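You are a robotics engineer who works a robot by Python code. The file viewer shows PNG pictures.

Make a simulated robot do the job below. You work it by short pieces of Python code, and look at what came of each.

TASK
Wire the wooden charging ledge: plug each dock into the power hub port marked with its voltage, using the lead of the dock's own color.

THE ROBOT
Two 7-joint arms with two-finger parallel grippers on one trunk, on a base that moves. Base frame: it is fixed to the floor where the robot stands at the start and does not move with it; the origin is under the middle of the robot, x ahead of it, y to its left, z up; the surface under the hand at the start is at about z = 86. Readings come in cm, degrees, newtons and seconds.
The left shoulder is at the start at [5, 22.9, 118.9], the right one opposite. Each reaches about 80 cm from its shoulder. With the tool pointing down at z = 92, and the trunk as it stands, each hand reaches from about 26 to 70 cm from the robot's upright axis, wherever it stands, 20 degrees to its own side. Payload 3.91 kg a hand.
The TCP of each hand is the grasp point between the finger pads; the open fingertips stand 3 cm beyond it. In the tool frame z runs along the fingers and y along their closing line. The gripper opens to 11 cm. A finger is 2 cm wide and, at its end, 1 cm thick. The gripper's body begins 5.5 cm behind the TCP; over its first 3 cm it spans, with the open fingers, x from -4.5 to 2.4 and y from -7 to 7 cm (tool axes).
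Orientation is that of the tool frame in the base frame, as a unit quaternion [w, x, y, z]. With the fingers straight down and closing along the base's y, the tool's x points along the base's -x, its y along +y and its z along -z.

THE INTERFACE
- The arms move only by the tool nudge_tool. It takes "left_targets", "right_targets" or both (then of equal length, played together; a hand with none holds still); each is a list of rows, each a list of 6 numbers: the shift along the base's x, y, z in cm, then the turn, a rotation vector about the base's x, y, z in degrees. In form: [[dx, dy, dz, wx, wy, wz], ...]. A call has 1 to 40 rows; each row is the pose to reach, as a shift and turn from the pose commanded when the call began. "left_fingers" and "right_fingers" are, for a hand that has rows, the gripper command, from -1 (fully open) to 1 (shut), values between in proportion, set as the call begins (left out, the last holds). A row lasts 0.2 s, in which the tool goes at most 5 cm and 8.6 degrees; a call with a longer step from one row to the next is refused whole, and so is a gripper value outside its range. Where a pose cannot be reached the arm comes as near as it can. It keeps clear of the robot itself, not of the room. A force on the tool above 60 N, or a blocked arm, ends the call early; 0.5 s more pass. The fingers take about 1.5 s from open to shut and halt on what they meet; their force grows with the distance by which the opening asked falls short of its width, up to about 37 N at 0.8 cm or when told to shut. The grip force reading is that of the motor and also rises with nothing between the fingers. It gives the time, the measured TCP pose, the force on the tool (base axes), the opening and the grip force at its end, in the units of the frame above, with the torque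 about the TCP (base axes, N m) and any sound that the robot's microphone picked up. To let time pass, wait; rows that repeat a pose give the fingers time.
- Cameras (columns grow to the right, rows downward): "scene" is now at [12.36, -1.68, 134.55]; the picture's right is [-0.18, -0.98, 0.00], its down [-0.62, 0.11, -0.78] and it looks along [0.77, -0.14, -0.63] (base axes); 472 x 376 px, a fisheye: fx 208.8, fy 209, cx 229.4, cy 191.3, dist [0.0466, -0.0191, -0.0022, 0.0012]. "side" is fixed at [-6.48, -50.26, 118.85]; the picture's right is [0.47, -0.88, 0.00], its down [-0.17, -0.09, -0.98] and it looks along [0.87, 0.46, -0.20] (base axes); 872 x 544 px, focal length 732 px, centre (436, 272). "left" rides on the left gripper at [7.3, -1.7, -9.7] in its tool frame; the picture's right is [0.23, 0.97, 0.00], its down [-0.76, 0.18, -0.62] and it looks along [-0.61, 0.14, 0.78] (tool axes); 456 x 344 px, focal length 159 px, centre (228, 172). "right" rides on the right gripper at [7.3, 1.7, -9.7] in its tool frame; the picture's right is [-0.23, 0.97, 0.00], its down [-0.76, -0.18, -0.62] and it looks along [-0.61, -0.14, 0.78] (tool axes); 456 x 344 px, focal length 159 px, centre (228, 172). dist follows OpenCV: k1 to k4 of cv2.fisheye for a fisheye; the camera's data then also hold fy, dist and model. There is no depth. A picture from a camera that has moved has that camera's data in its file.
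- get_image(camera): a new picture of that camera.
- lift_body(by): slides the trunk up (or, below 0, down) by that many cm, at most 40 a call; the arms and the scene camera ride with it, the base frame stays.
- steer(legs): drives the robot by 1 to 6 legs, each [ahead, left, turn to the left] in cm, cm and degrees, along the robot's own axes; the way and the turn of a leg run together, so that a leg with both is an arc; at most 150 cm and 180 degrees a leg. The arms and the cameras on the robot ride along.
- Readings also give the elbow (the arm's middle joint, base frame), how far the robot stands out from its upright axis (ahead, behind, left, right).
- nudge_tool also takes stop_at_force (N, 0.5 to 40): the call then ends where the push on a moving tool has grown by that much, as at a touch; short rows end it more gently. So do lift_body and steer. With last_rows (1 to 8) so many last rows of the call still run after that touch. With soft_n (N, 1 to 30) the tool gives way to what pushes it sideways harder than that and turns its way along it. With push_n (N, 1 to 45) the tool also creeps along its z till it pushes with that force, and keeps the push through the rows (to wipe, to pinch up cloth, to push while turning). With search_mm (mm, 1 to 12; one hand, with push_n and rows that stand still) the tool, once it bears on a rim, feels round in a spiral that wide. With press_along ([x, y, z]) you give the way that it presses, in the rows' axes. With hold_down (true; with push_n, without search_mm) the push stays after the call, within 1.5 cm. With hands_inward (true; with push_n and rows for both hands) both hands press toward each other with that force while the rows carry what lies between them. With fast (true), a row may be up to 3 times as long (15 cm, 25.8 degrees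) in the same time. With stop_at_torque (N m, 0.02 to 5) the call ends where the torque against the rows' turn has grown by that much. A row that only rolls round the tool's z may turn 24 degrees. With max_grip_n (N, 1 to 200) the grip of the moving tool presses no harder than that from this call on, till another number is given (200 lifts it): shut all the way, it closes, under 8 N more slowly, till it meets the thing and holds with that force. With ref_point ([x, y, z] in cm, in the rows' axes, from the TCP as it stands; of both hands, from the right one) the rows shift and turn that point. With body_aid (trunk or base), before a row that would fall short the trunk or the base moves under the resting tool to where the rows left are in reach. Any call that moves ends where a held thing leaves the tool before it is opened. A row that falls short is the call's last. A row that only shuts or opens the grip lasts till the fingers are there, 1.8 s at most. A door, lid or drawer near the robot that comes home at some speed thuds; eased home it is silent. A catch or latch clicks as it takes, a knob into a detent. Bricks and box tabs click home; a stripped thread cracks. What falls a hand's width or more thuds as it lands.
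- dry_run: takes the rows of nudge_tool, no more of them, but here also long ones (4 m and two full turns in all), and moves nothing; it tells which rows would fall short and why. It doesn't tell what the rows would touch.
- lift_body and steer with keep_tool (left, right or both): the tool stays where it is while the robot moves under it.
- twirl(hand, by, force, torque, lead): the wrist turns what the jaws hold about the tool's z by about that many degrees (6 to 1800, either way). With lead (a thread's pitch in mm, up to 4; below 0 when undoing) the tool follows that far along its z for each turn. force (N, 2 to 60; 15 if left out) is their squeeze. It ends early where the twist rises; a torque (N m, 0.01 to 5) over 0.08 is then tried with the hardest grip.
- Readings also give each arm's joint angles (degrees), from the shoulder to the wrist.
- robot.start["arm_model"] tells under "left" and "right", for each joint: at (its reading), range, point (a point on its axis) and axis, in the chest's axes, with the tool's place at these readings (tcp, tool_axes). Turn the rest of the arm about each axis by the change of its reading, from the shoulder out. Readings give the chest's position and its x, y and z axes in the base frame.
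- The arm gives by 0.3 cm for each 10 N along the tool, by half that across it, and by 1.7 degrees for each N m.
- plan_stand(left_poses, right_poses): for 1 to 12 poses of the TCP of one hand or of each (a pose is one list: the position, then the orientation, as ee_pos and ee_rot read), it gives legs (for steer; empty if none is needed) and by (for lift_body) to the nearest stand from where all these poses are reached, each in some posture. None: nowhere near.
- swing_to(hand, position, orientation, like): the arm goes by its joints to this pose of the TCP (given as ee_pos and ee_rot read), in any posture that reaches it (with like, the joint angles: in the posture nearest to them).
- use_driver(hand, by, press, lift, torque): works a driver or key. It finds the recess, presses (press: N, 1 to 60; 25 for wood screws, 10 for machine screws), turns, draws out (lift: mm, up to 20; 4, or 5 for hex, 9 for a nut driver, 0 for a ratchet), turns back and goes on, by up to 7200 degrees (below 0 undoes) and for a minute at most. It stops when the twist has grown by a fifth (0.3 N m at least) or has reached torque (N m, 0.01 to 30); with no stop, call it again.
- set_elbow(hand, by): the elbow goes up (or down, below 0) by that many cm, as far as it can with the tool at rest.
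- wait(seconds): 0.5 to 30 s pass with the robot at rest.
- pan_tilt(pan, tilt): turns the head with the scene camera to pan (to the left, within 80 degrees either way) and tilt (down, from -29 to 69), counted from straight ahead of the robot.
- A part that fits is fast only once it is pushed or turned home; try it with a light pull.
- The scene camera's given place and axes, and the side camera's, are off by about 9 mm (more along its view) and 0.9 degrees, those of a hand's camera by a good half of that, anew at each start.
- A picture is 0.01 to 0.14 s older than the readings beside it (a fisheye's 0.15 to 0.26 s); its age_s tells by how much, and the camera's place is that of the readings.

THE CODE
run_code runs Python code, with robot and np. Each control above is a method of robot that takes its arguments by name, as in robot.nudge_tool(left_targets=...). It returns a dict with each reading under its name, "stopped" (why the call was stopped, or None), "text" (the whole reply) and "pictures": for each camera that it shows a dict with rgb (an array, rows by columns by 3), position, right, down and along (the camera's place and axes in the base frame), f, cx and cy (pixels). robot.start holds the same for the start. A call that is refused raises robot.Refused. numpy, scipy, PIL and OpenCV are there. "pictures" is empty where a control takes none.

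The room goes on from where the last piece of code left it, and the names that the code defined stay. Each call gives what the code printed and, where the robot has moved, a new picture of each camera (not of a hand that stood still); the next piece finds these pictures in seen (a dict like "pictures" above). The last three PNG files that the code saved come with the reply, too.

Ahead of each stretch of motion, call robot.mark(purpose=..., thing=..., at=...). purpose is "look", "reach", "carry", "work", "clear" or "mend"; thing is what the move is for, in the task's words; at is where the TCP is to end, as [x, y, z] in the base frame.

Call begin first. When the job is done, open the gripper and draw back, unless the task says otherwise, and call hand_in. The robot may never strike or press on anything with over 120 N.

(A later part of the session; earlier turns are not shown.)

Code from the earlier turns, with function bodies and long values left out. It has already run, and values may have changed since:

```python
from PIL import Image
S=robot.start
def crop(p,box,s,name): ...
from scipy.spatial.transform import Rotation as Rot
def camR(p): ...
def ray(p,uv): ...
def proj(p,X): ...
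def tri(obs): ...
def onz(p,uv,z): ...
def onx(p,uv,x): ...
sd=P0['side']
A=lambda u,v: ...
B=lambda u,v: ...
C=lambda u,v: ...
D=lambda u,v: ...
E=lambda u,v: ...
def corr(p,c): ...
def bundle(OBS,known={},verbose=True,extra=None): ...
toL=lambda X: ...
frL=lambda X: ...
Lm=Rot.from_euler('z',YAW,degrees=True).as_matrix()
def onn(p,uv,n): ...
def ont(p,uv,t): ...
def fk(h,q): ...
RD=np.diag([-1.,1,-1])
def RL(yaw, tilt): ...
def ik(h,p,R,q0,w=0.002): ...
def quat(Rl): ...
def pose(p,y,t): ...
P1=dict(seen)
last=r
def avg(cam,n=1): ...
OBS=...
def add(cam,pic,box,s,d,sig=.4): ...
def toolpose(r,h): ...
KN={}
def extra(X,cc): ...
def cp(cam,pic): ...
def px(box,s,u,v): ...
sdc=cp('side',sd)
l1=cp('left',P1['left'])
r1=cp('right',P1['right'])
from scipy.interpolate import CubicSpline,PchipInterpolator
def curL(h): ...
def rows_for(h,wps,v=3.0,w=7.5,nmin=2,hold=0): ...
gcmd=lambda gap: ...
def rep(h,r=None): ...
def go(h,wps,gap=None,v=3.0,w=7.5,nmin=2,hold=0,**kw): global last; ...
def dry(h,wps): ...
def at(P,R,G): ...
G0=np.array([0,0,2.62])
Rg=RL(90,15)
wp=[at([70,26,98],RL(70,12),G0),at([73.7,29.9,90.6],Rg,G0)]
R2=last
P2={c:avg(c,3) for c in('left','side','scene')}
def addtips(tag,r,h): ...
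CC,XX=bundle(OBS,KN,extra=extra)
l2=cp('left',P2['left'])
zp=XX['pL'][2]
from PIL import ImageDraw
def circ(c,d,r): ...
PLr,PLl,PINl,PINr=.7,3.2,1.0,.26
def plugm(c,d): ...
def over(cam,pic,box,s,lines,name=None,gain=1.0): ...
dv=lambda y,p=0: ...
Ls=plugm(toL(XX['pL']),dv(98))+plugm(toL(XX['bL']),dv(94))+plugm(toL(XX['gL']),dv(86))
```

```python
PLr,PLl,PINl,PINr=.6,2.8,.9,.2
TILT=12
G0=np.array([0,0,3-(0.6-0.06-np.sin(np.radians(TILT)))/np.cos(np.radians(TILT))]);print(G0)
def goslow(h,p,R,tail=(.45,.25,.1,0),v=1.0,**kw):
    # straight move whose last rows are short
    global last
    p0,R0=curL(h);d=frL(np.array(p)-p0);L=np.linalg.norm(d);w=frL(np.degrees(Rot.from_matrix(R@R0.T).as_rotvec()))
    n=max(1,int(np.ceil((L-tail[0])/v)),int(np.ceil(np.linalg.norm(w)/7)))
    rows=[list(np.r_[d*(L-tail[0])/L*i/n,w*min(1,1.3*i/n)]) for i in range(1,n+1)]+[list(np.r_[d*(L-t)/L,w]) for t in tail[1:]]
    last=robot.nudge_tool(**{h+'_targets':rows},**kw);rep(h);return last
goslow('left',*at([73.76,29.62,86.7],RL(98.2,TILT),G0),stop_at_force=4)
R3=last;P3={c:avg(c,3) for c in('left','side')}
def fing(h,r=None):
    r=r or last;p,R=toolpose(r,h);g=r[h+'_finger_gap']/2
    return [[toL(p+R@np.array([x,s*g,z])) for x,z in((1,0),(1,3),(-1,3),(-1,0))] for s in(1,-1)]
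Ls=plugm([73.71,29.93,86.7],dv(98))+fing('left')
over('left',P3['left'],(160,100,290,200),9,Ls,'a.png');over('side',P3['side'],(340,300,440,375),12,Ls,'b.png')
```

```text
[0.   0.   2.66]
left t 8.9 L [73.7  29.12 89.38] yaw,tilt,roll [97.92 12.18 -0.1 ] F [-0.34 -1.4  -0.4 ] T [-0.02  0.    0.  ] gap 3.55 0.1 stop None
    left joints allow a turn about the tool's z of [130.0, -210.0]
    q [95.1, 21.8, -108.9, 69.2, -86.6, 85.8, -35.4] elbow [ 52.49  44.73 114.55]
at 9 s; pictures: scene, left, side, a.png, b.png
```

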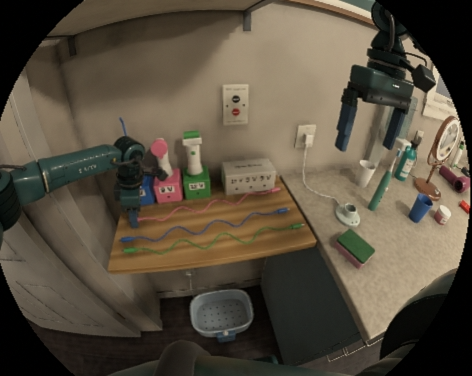

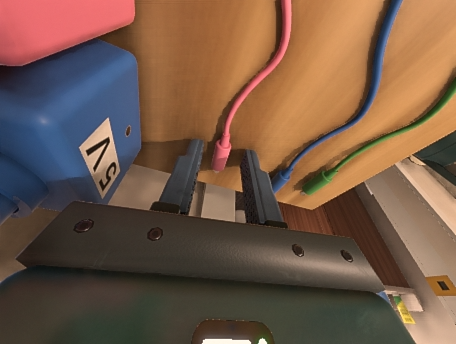

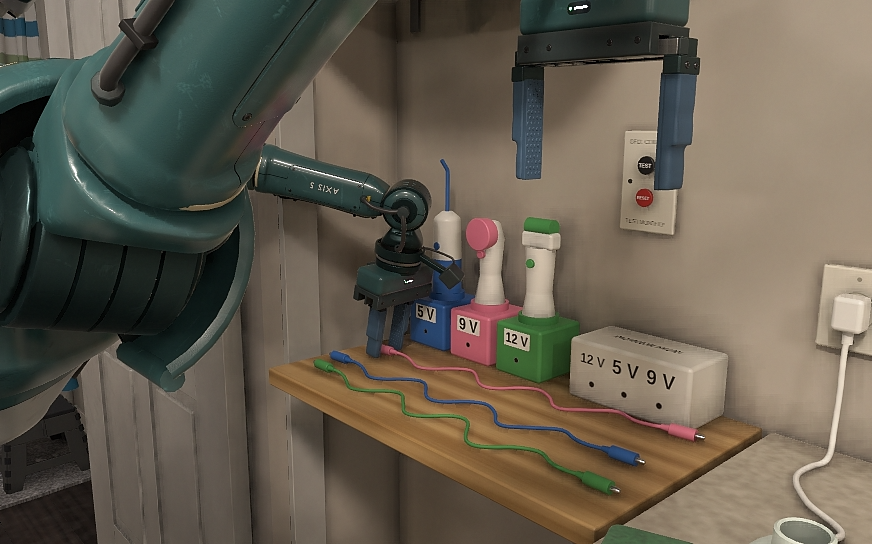

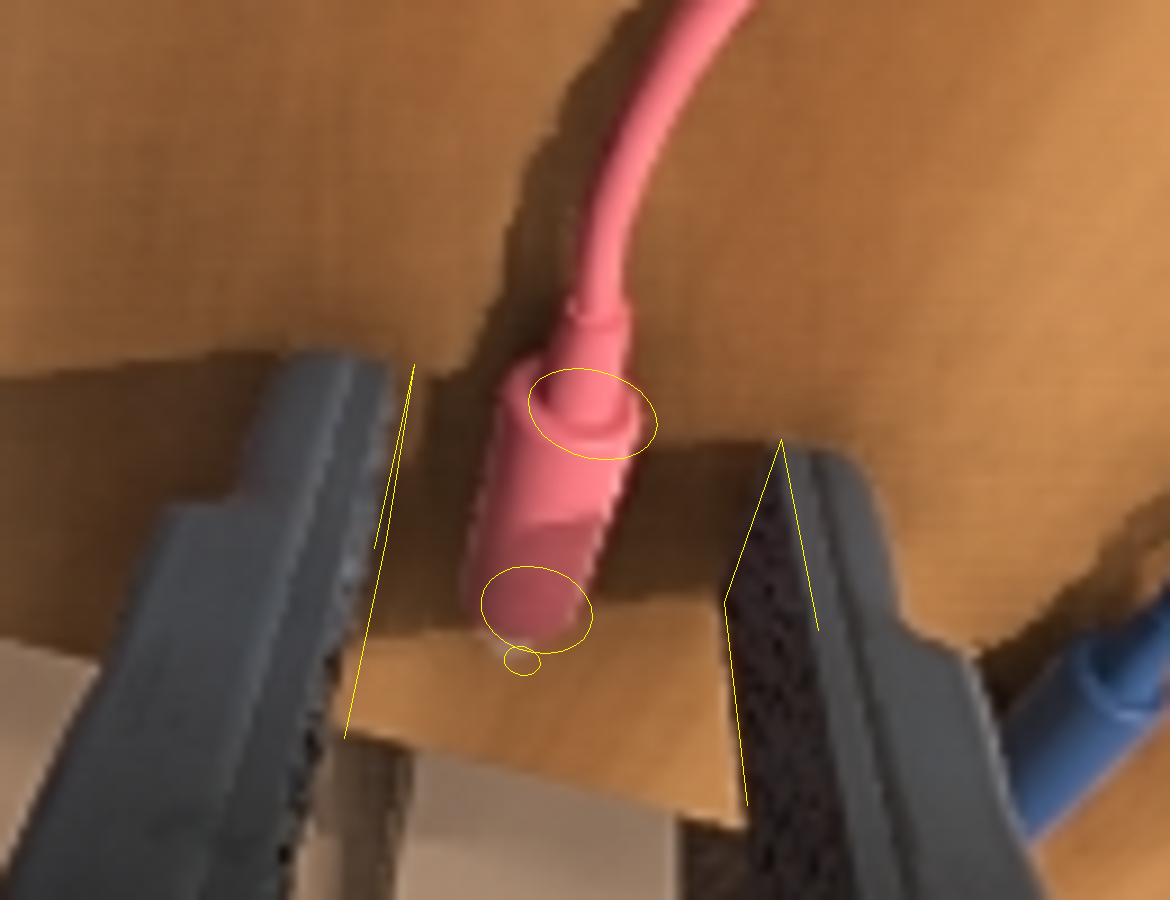

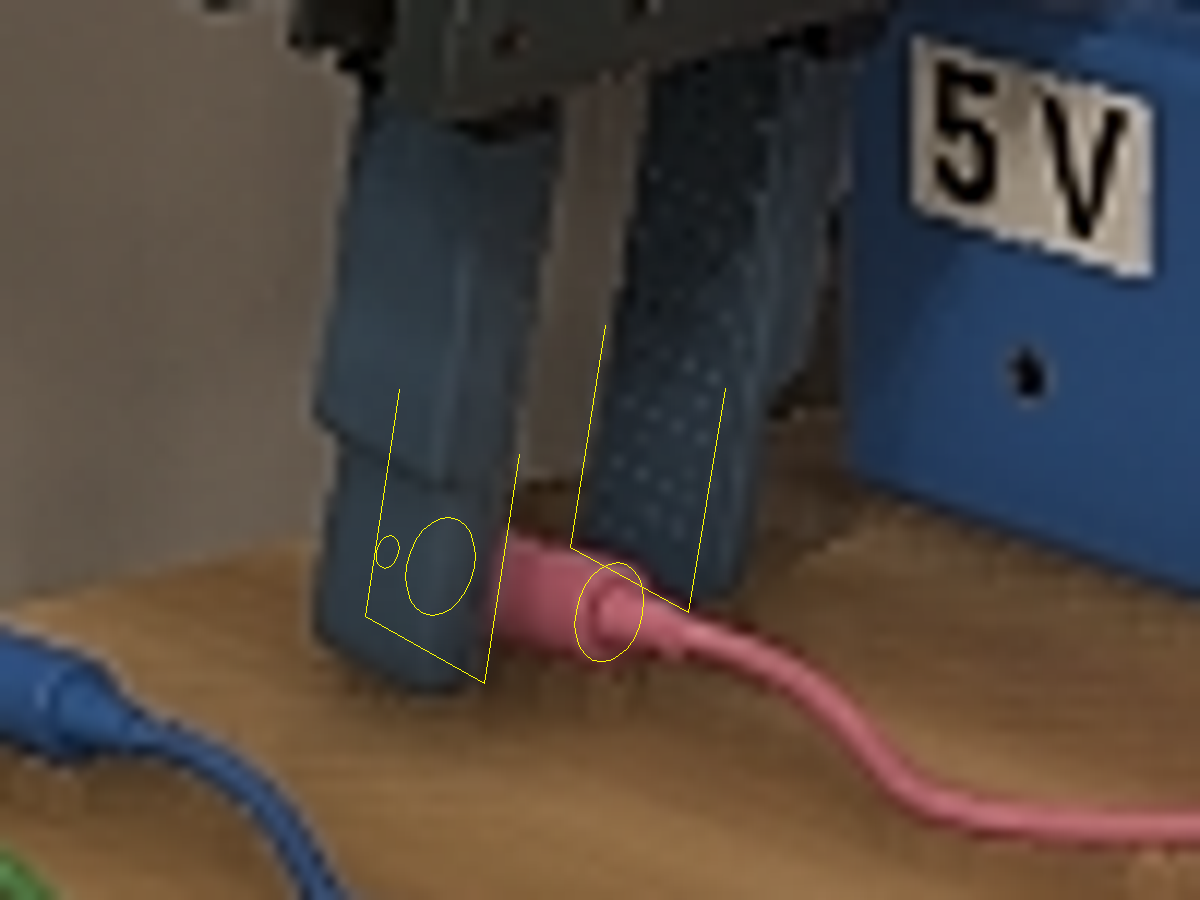

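```python
def grip(h,gap,d=(0,0,0),**kw):
    global last
    last=robot.nudge_tool(**{h+'_targets':[list(frL(d))+[0,0,0]]*(1 if not any(d) else 2),h+'_fingers':gcmd(gap)},**kw);rep(h);return last
grip('left',0,(.08,0,-.05))
R4=last;P4={c:avg(c,3) for c in('left','side')}
Ls=plugm([73.73,29.93,86.7],dv(98))+fing('left')
over('left',P4['left'],(160,100,290,200),9,Ls,'a.png');over('side',P4['side'],(340,300,440,375),12,Ls,'b.png')
```

```text
left t 9.8 L [73.77 29.2  89.17] yaw,tilt,roll [97.92 12.18 -0.1 ] F [0.09 0.03 0.5 ] T [ 0.01 -0.01  0.04] gap 1.14 37.2 stop None
    left joints allow a turn about the tool's z of [130.0, -210.0]
    q [94.9, 21.6, -108.9, 68.8, -86.6, 85.7, -35.5] elbow [ 52.35  44.7  114.5 ]
at 10 s; pictures: scene, left, side, a.png, b.png
```

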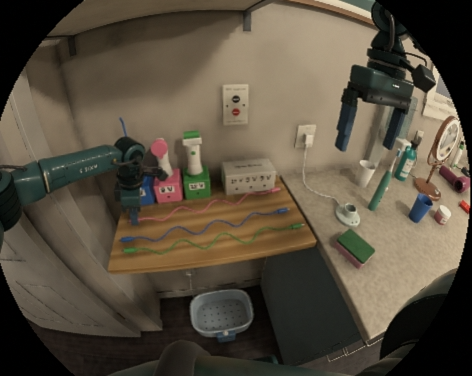

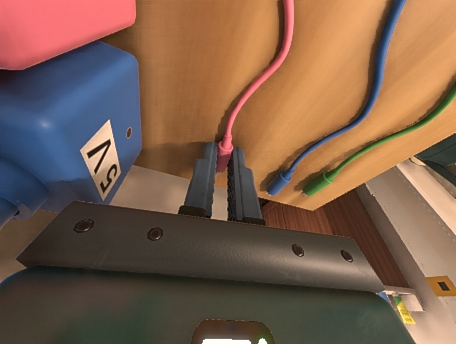

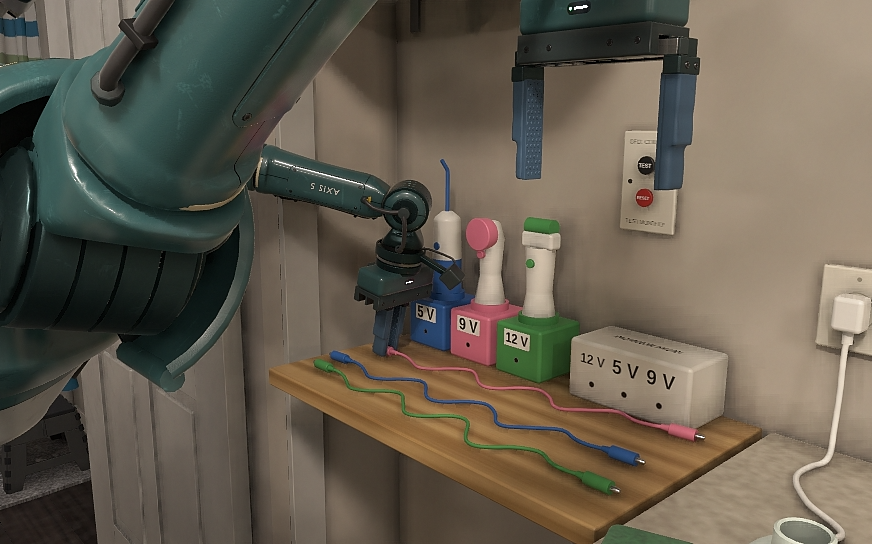

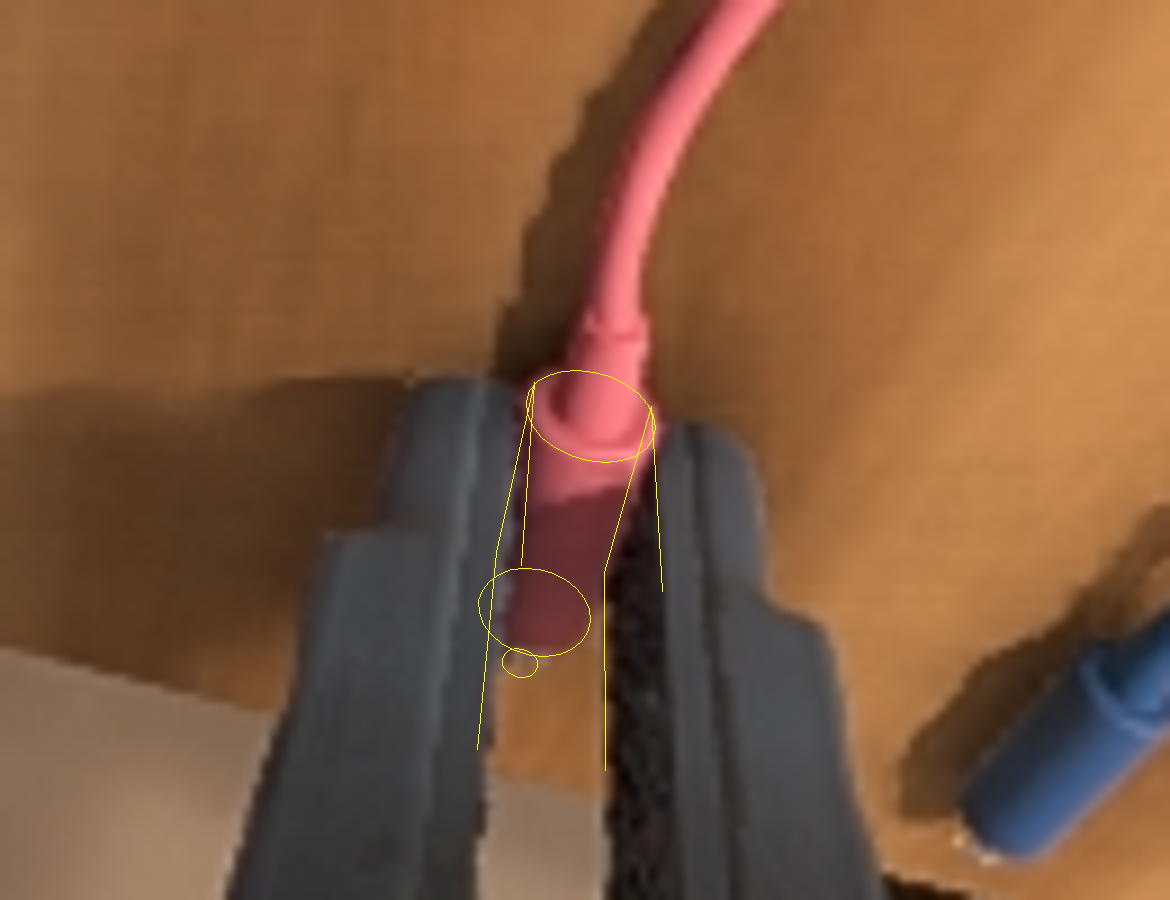

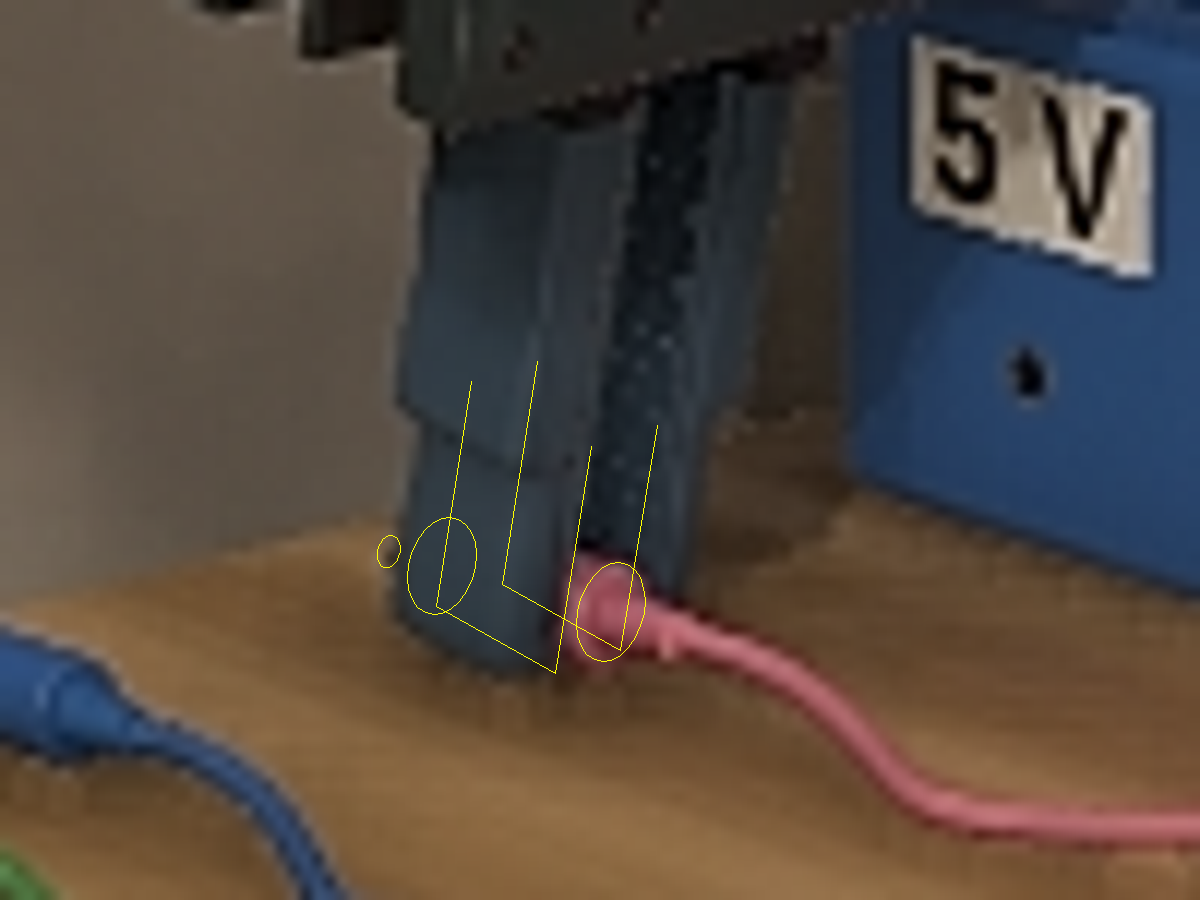

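```python
CMD={'left':(np.array([73.82,29.13,89.25]),RL(98.05,12.1))}
p,R=toolpose(last,'right');CMD['right']=(toL(p),Lm.T@R)
def curL(h): return CMD[h]
def measL(h,r=None):
    p,R=toolpose(r or last,h);return toL(p),Lm.T@R
def upd(h,row,k):
    p,R=CMD[h];p=p+toL(row[:3]);R=Rot.from_rotvec(np.radians(toL(row[3:]))).as_matrix()@R
    pm,Rm=measL(h);e=Rot.from_matrix(Rm@R.T).as_rotvec()
    print('    meas-cmd',pm-p,np.degrees(e))
    CMD[h]=(p+k*(pm-p),Rot.from_rotvec(k*e).as_matrix()@R)
def run(h,rows,gap=None,k=.3,**kw):
    global last
    a={h+'_targets':[list(map(float,r)) for r in rows]}
    if gap is not None:a[h+'_fingers']=gcmd(gap)
    last=robot.nudge_tool(**a,**kw);rep(h)
    upd(h,np.array(rows[-1],float),1 if(last['stopped'] or 'push_n' in kw or 'soft_n' in kw) else k);return last
def go(h,wps,gap=None,v=3.0,w=7.5,nmin=2,hold=0,**kw): return run(h,rows_for(h,wps,v,w,nmin,hold),gap,**kw)
def goslow(h,p,R,tail=(.45,.25,.1,0),v=1.0,**kw):
    p0,R0=curL(h);d=frL(np.array(p)-p0);L=np.linalg.norm(d);w=frL(np.degrees(Rot.from_matrix(R@R0.T).as_rotvec()))
    n=max(1,int(np.ceil((L-tail[0])/v)),int(np.ceil(1.3*np.linalg.norm(w)/8)))
    rows=[np.r_[d*(L-tail[0])/L*i/n,w*min(1,1.3*i/n)] for i in range(1,n+1)]+[np.r_[d*(L-t)/L,w] for t in tail[1:]]
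    return run(h,rows,**kw)
def grip(h,gap,d=(0,0,0),**kw): return run(h,[list(frL(d))+[0,0,0]]*(1 if not any(d) else 2),gap,**kw)
p,R=CMD['left'];PC=R.T@(np.array([73.73,29.95,86.7])-p);PC[1]=0;PD=R.T@dv(98.05);TIP=PC+PD*(PLl/2+PINl);print(PC,PD,TIP)
H={k:toL(XX[k]) for k in('dB','dP','dG','h12','h5','h9')}
Ri=RL(0,12.1)
wp=[at([73.2,28.3,88.8],RL(85,12.1),PC),at([73.6,22,89],RL(28,12.1),PC),at(H['dP']-[.7,0,0],Ri,TIP)]
robot.mark(purpose='carry',thing='pink lead to the pink dock',at=list(frL(wp[-1][0])))
go('left',wp,w=7)
def look(h,hole,extra_cam=None):
    global PP
    PP={c:avg(c,3) for c in(h,'side')}
    p,R=CMD[h];Ls=plugm(p+R@PC,R@PD)+[circ(H[hole],[1,0,0],.28)]
    u,v=proj(cp('side',PP['side']),frL(H[hole])).astype(int)
    ims=[]
    for L in(Ls,[]):
        a=over(h,PP[h],(193,130,263,190),10,L,gain=1.5);b=over('side',PP['side'],(u-50,v-30,u+20,v+30),10,L,gain=1.5)
        ims.append(np.hstack([np.array(a),np.array(b)]))
    Image.fromarray(np.vstack(ims)).save('a.png');print('side box',u-50,v-30)
    return PP
R5=last;P5=look('left','dP')
```

```text
[-0.27  0.    2.67] [-0.98 -0.    0.21] [-2.52 -0.    3.15]
left t 13.6 L [76.49 19.57 90.92] yaw,tilt,roll [ 0.21 11.89 -0.02] F [0.28 0.1  1.  ] T [ 0.02 -0.02  0.  ] gap 1.14 37.0 stop None
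    left joints allow a turn about the tool's z of [40.0, -290.0]
    q [94.7, 16.4, -104.4, 70.4, -91.2, 72.2, -124.5] elbow [ 53.19  41.88 114.62]
    meas-cmd [-0.12  0.07 -0.02] [-0.02  0.21  0.2 ]
side box 417 314
at 14 s; pictures: scene, left, side, a.png
```

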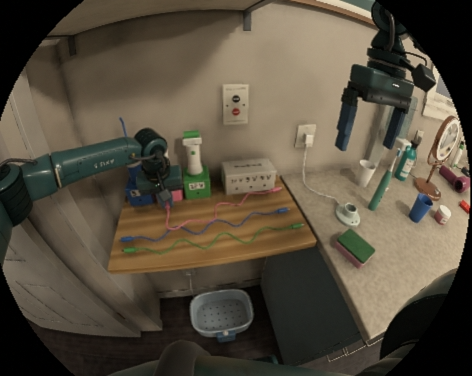

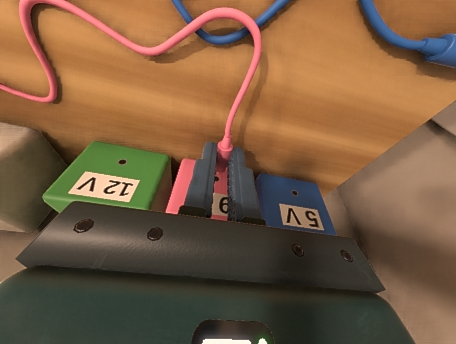

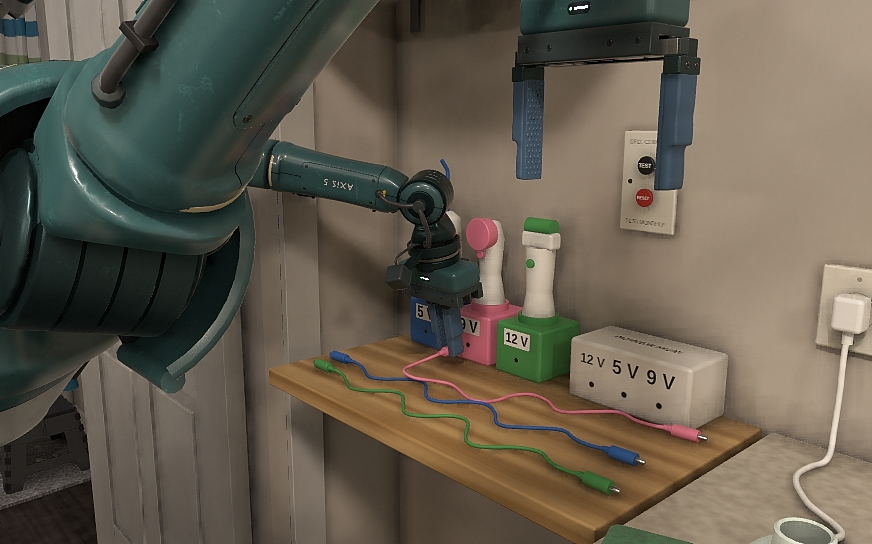

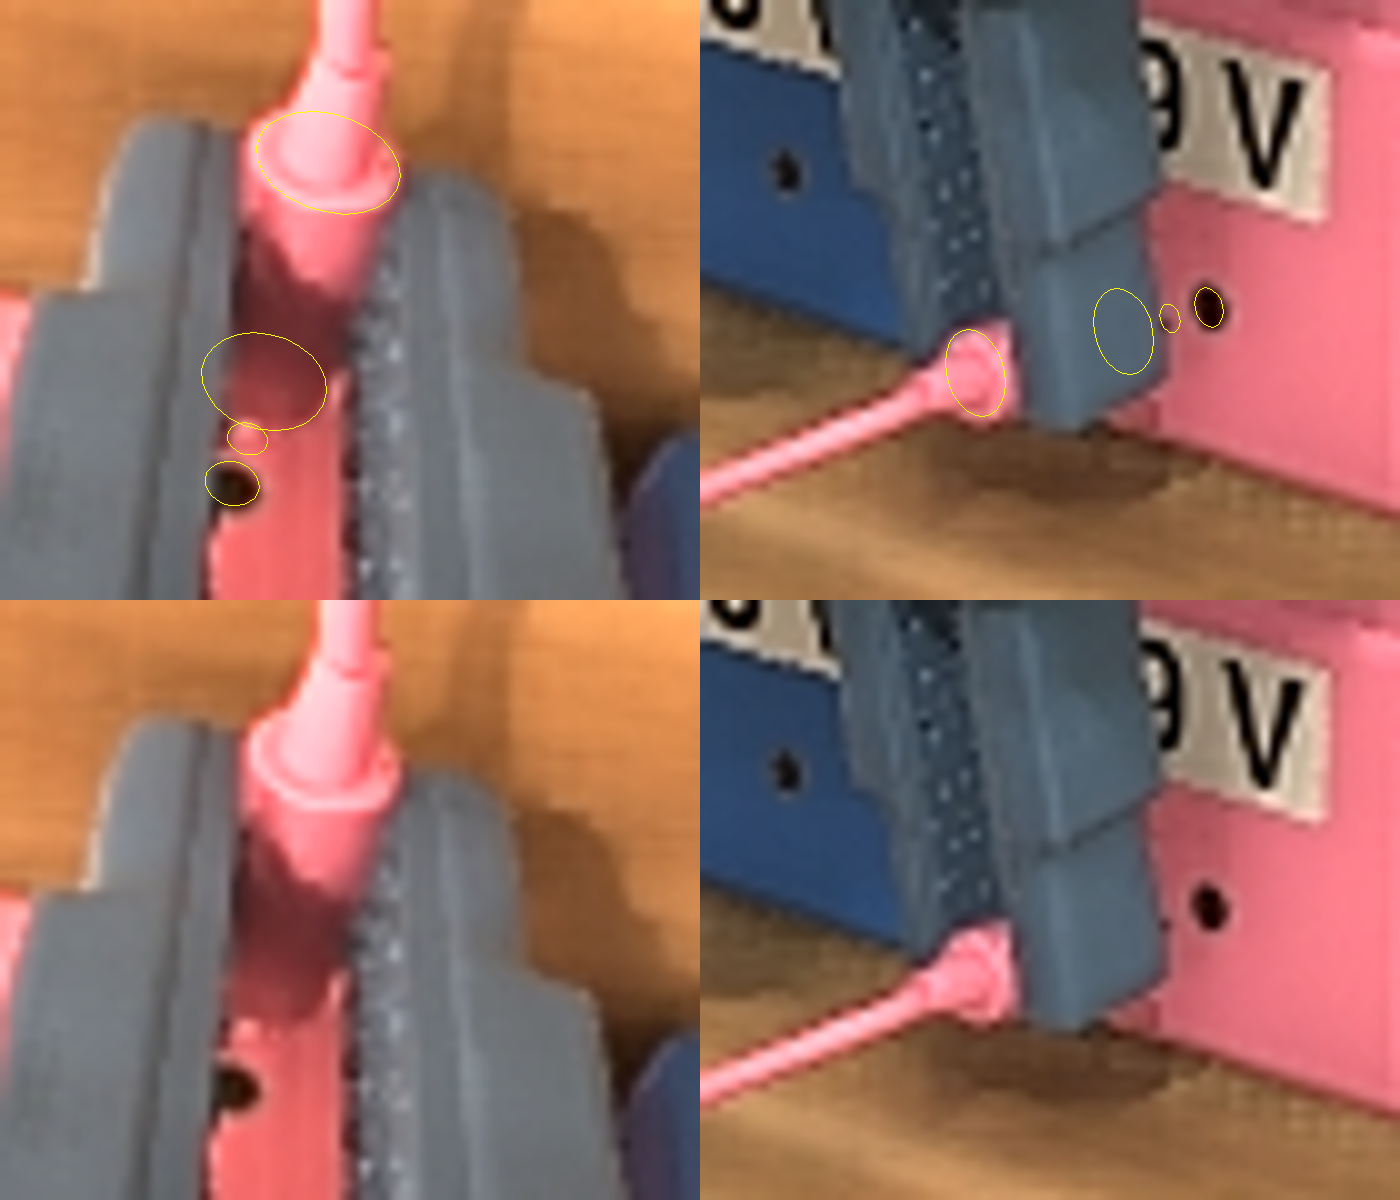

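```python
def push(h,dist,side=(0,0),force=14,steps=None):
    st=steps or [.3,.55]+list(np.arange(.72,dist-.08,.17))+[dist]
    rows=[list(frL([s,side[0]*min(1,s/.5),side[1]*min(1,s/.5)]))+[0,0,0] for s in st]
    r=run(h,rows,k=0,stop_at_force=force);print(r['text'].split('head pan')[1]);return r
robot.mark(purpose='work',thing='pink lead into the pink dock',at=list(frL(CMD['left'][0]+[1.7,0,0])))
push('left',1.75,(.03,.02))
p,R=measL('left');print('front face',p+R@(PC+PD*PLl/2),H['dP'])
P6=look('left','dP')
```

```text
left t 15.7 L [78.03 19.44 90.94] yaw,tilt,roll [-0.28 11.53  0.08] F [-9.98  0.52  2.2 ] T [0.01 0.15 0.01] gap 1.14 37.1 stop None
    left joints allow a turn about the tool's z of [40.0, -300.0]
    q [93.9, 14.2, -103.8, 64.6, -90.1, 72.8, -128.8] elbow [ 53.24  40.84 114.26]
    meas-cmd [-0.29 -0.11 -0.02] [ 0.09  0.5  -0.32]
, tilt: [-10.1, 38.8]
front face [80.23 19.43 88.37] [80.43 19.5  88.39]
side box 417 314
at 16 s; pictures: scene, left, side, a.png
```

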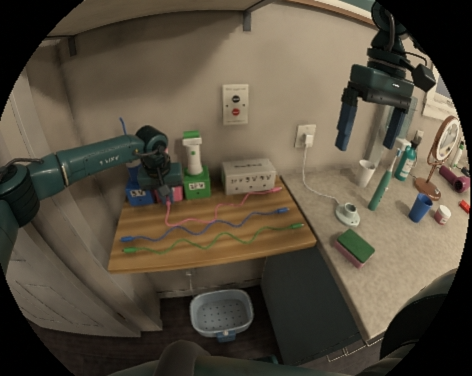

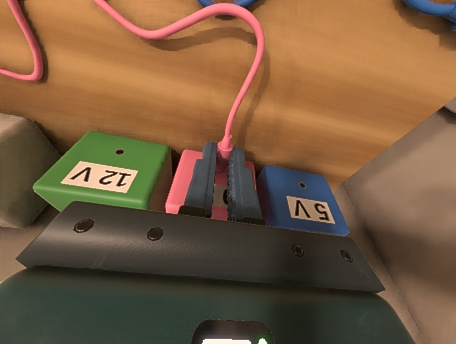

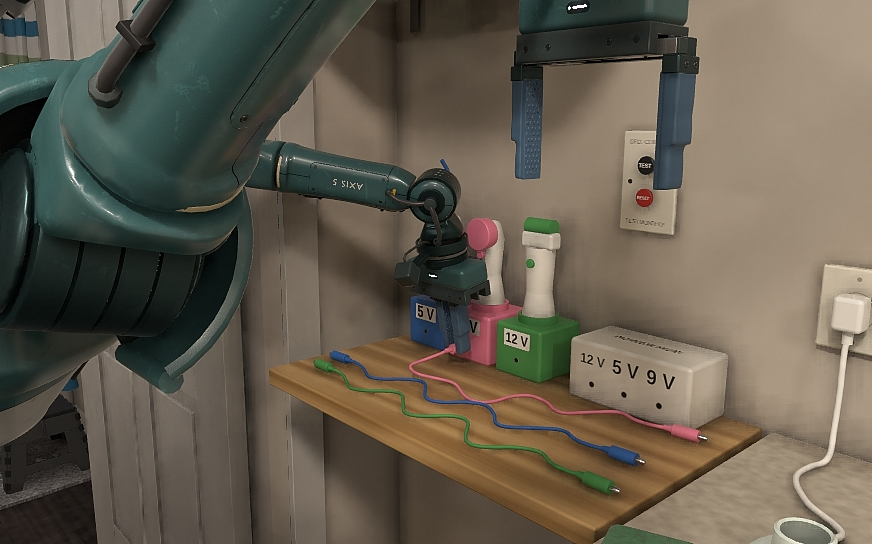

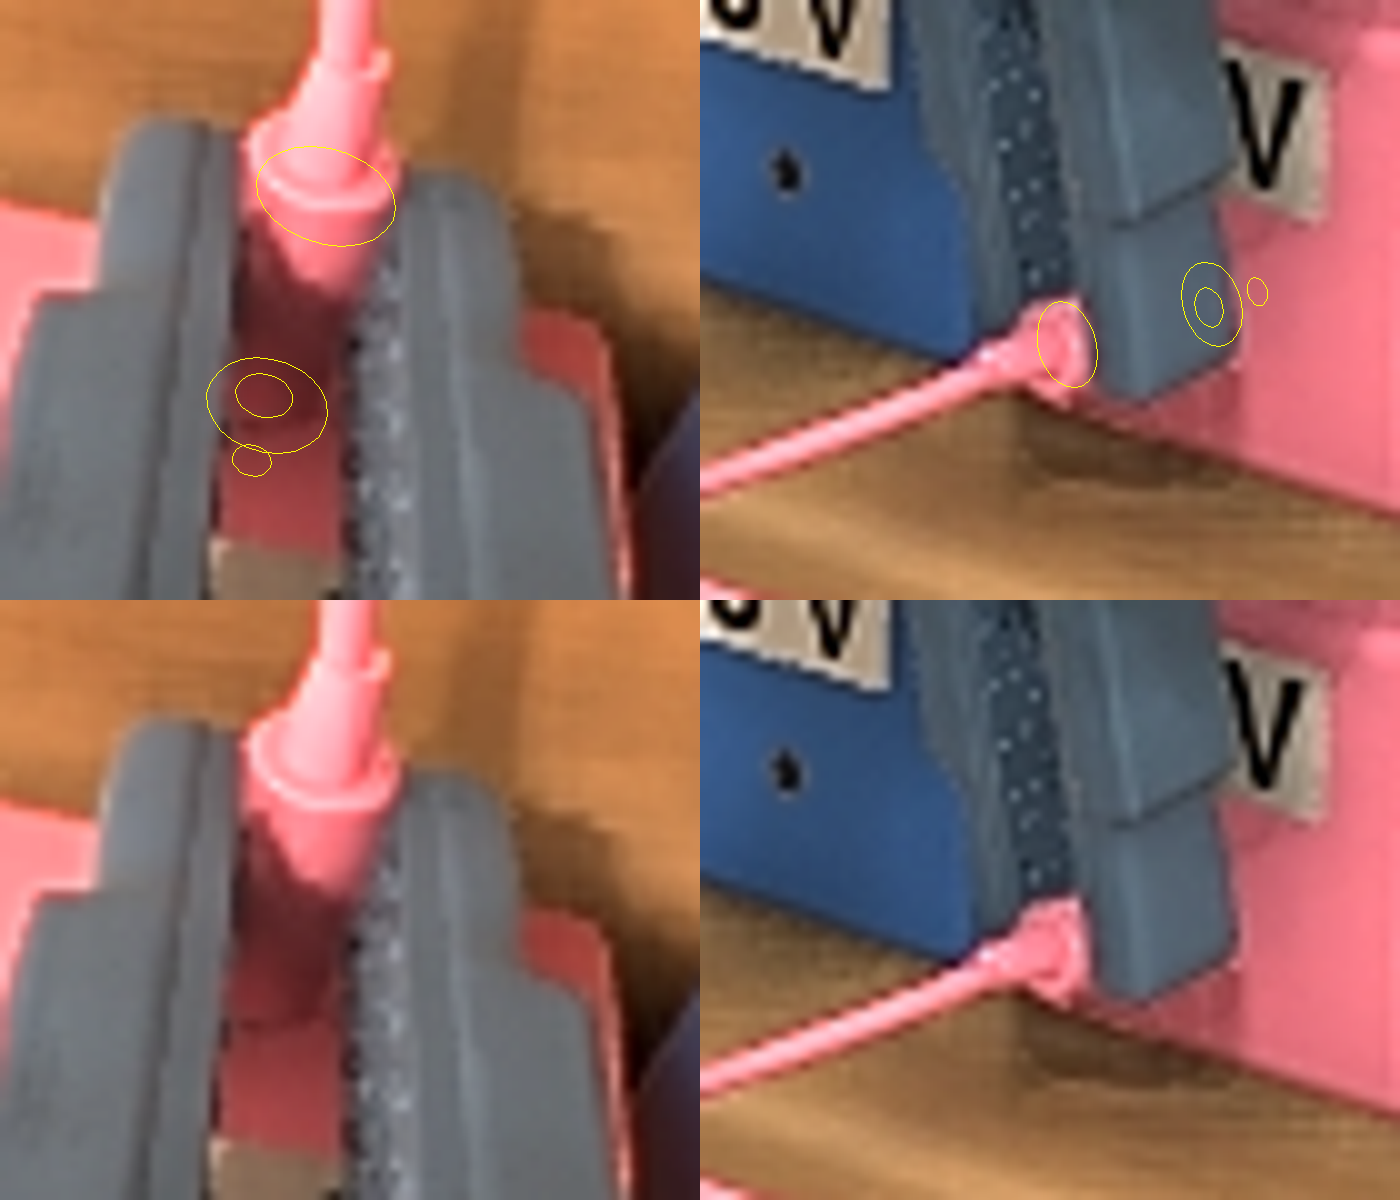

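```python
def axial(h,steps,**kw):
    r=run(h,[list(frL([s,0,0]))+[0,0,0] for s in steps],k=0,**kw);print(r['text'].split('head pan')[1]);p,R=measL(h);print('front face',p+R@(PC+PD*PLl/2));return r
axial('left',[.1,.2,.3],stop_at_force=15)
P7=look('left','dP')
```

```text
left t 16.6 L [78.29 19.56 91.03] yaw,tilt,roll [-0.29 11.51  0.19] F [-8.96  1.53  2.  ] T [0.01 0.16 0.01] gap 1.14 37.3 stop None
    left joints allow a turn about the tool's z of [40.0, -300.0]
    heard snap
    q [93.7, 13.7, -103.7, 63.3, -90.0, 72.8, -129.5] elbow [ 53.25  40.5  114.44]
    meas-cmd [-0.33  0.01  0.07] [ 0.2   0.52 -0.31]
, tilt: [-10.1, 38.8]
heard: snap
front face [80.49 19.56 88.46]
side box 417 314
at 17 s; pictures: scene, left, side, a.png
```

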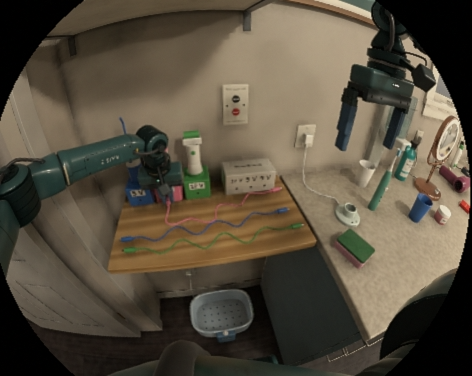

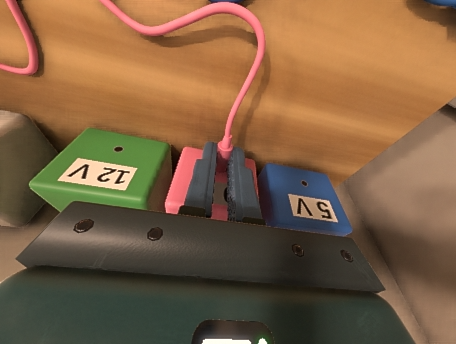

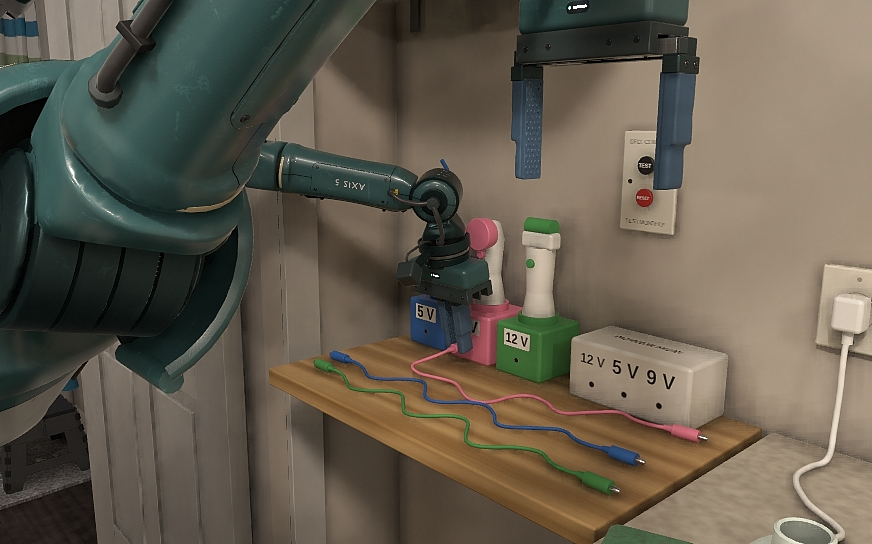

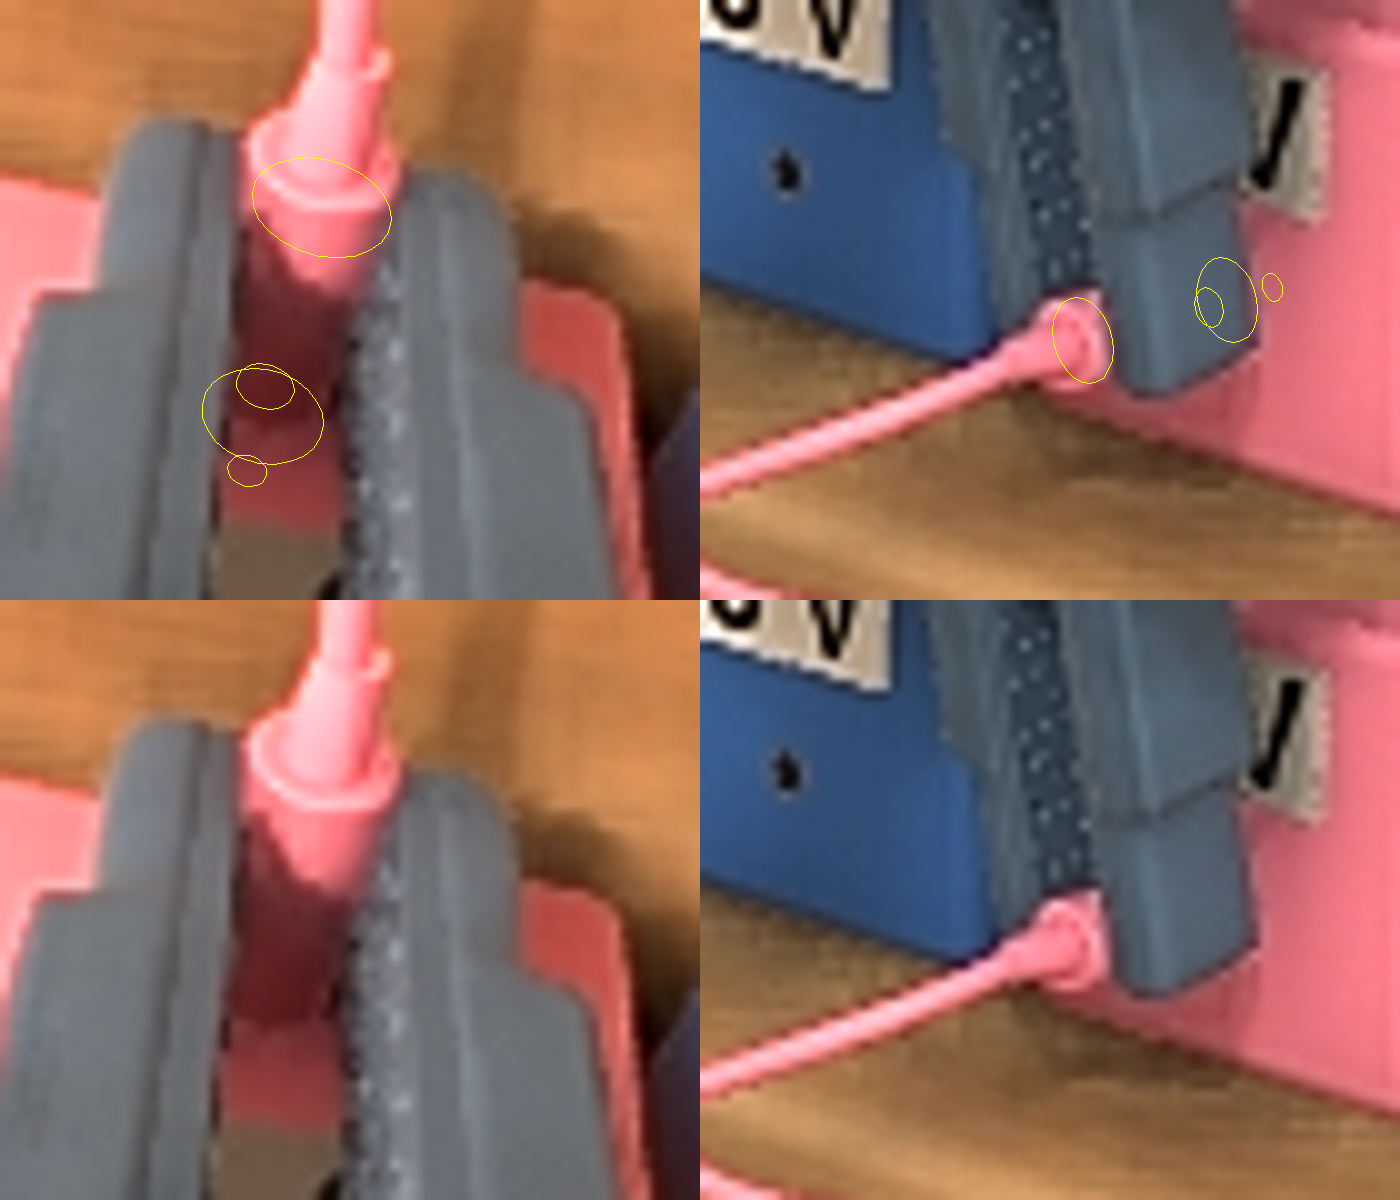

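```python
axial('left',[.12,-.15,-.33,-.43])
```

```text
left t 17.7 L [78.34 19.45 91.04] yaw,tilt,roll [-0.13 12.29 -0.27] F [ 3.76 -2.14 -0.2 ] T [-0.04 -0.07 -0.05] gap 1.14 37.2 stop None
    left joints allow a turn about the tool's z of [40.0, -300.0]
    q [93.9, 14.4, -103.8, 64.7, -90.7, 72.1, -128.6] elbow [ 53.5   40.7  114.24]
    meas-cmd [ 0.15 -0.1   0.08] [-0.26 -0.25 -0.24]
, tilt: [-10.1, 38.8]
front face [80.58 19.43 88.5 ]
at 18 s; pictures: scene, side
```

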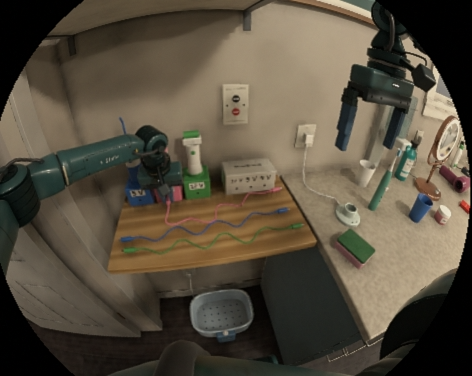

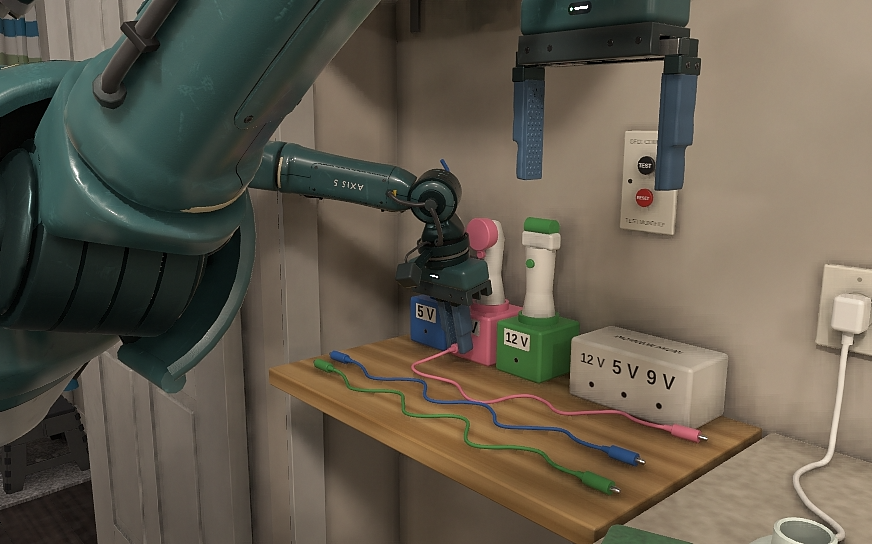

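```python
def dark(pic,uv,rad=4):
    g=pic['rgb'].astype(float).max(2);u,v=uv
    for i in range(3):
        u0,v0=int(u),int(v);y,x=np.mgrid[v0-rad-1:v0+rad+2,u0-rad-1:u0+rad+2];sub=g[y,x]
        rr=np.hypot(x+.5-u,y+.5-v);bg=np.median(sub[rr>rad-.5]);w=np.clip(bg-sub-.25*(bg-sub.min()),0,None)*(rr<rad)
        u,v=((x+.5)*w).sum()/w.sum(),((y+.5)*w).sum()/w.sum()
    return np.array([u,v])
for P in(P5,P6,P7):
    for k in('dB','dG'):
        e=proj(cp('left',P['left']),XX[k]);m=dark(P['left'],e,5);print(k,e,m)
        OBS.append((k,'left',P['left'],m,.8))
for i,o in enumerate(OBS):
    if o[1]=='side' and o[0] in H:
        m=dark(P2['side'],o[3],4);print(o[0],m-o[3]);OBS[i]=(o[0],o[1],o[2],m,.25)
CC,XX=bundle(OBS,KN,extra=extra,verbose=False);print(CC)
for k in XX:
    if k not in KN: print(k,toL(XX[k]))
PLr=.65
Ls=plugm([67.0,31.25,86.7],dv(94.5))+plugm([63.27,29.72,86.7],dv(89))
sn=avg('side',2)
over('left',P2['left'],(260,110,350,175),12,Ls,'a.png');over('left',P3['left'],(260,140,350,205),12,Ls,'b.png');over('side',sn,(300,335,380,385),14,Ls,'c.png')
```

```text
dB [295.51 192.28] [294.72 192.99]
dG [122.09 161.67] [122.44 162.04]
dB [302.77 184.29] [302.38 185.38]
dG [120.39 151.97] [119.81 152.09]
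dB [304.08 183.7 ] [304.38 183.4 ]
dG [118.47 150.55] [118.56 149.18]
dB [0.01 0.28]
dP [-0.01  0.09]
dG [-0.03  0.19]
h12 [0.07 0.19]
h5 [0.18 0.06]
h9 [-0.11  0.22]
{'side': array([ 0.24, -0.08, -0.45, -0.32,  0.32, -0.15]), 'scene': array([ 0.24, -0.32,  0.77, -0.24,  0.26,  0.55]), 'left': array([ 0.39, -0.49,  0.42,  0.16,  0.23,  0.17]), 'right': array([ 0.35, -0.13,  0.39,  0.09, -0.62, -0.37])}
bL [66.9  31.32 86.71]
bR [ 70.03 -12.82  86.71]
dB [80.45 28.39 88.4 ]
dG [80.4  10.52 88.4 ]
dP [80.43 19.49 88.39]
gL [63.17 29.81 86.73]
gR [ 63.51 -14.44  86.71]
h12 [80.31 -1.45 88.4 ]
h5 [80.28 -5.95 88.4 ]
h9 [ 80.23 -10.45  88.41]
ledgeBR [ 88.21 -18.49  86.12]
ledgeFL [58.29 35.52 85.81]
ledgeFR [ 58.02 -18.2   85.62]
pL [73.68 29.99 86.73]
pR [ 79.37 -13.96  86.74]
at 18 s; pictures: a.png, b.png, c.png
```

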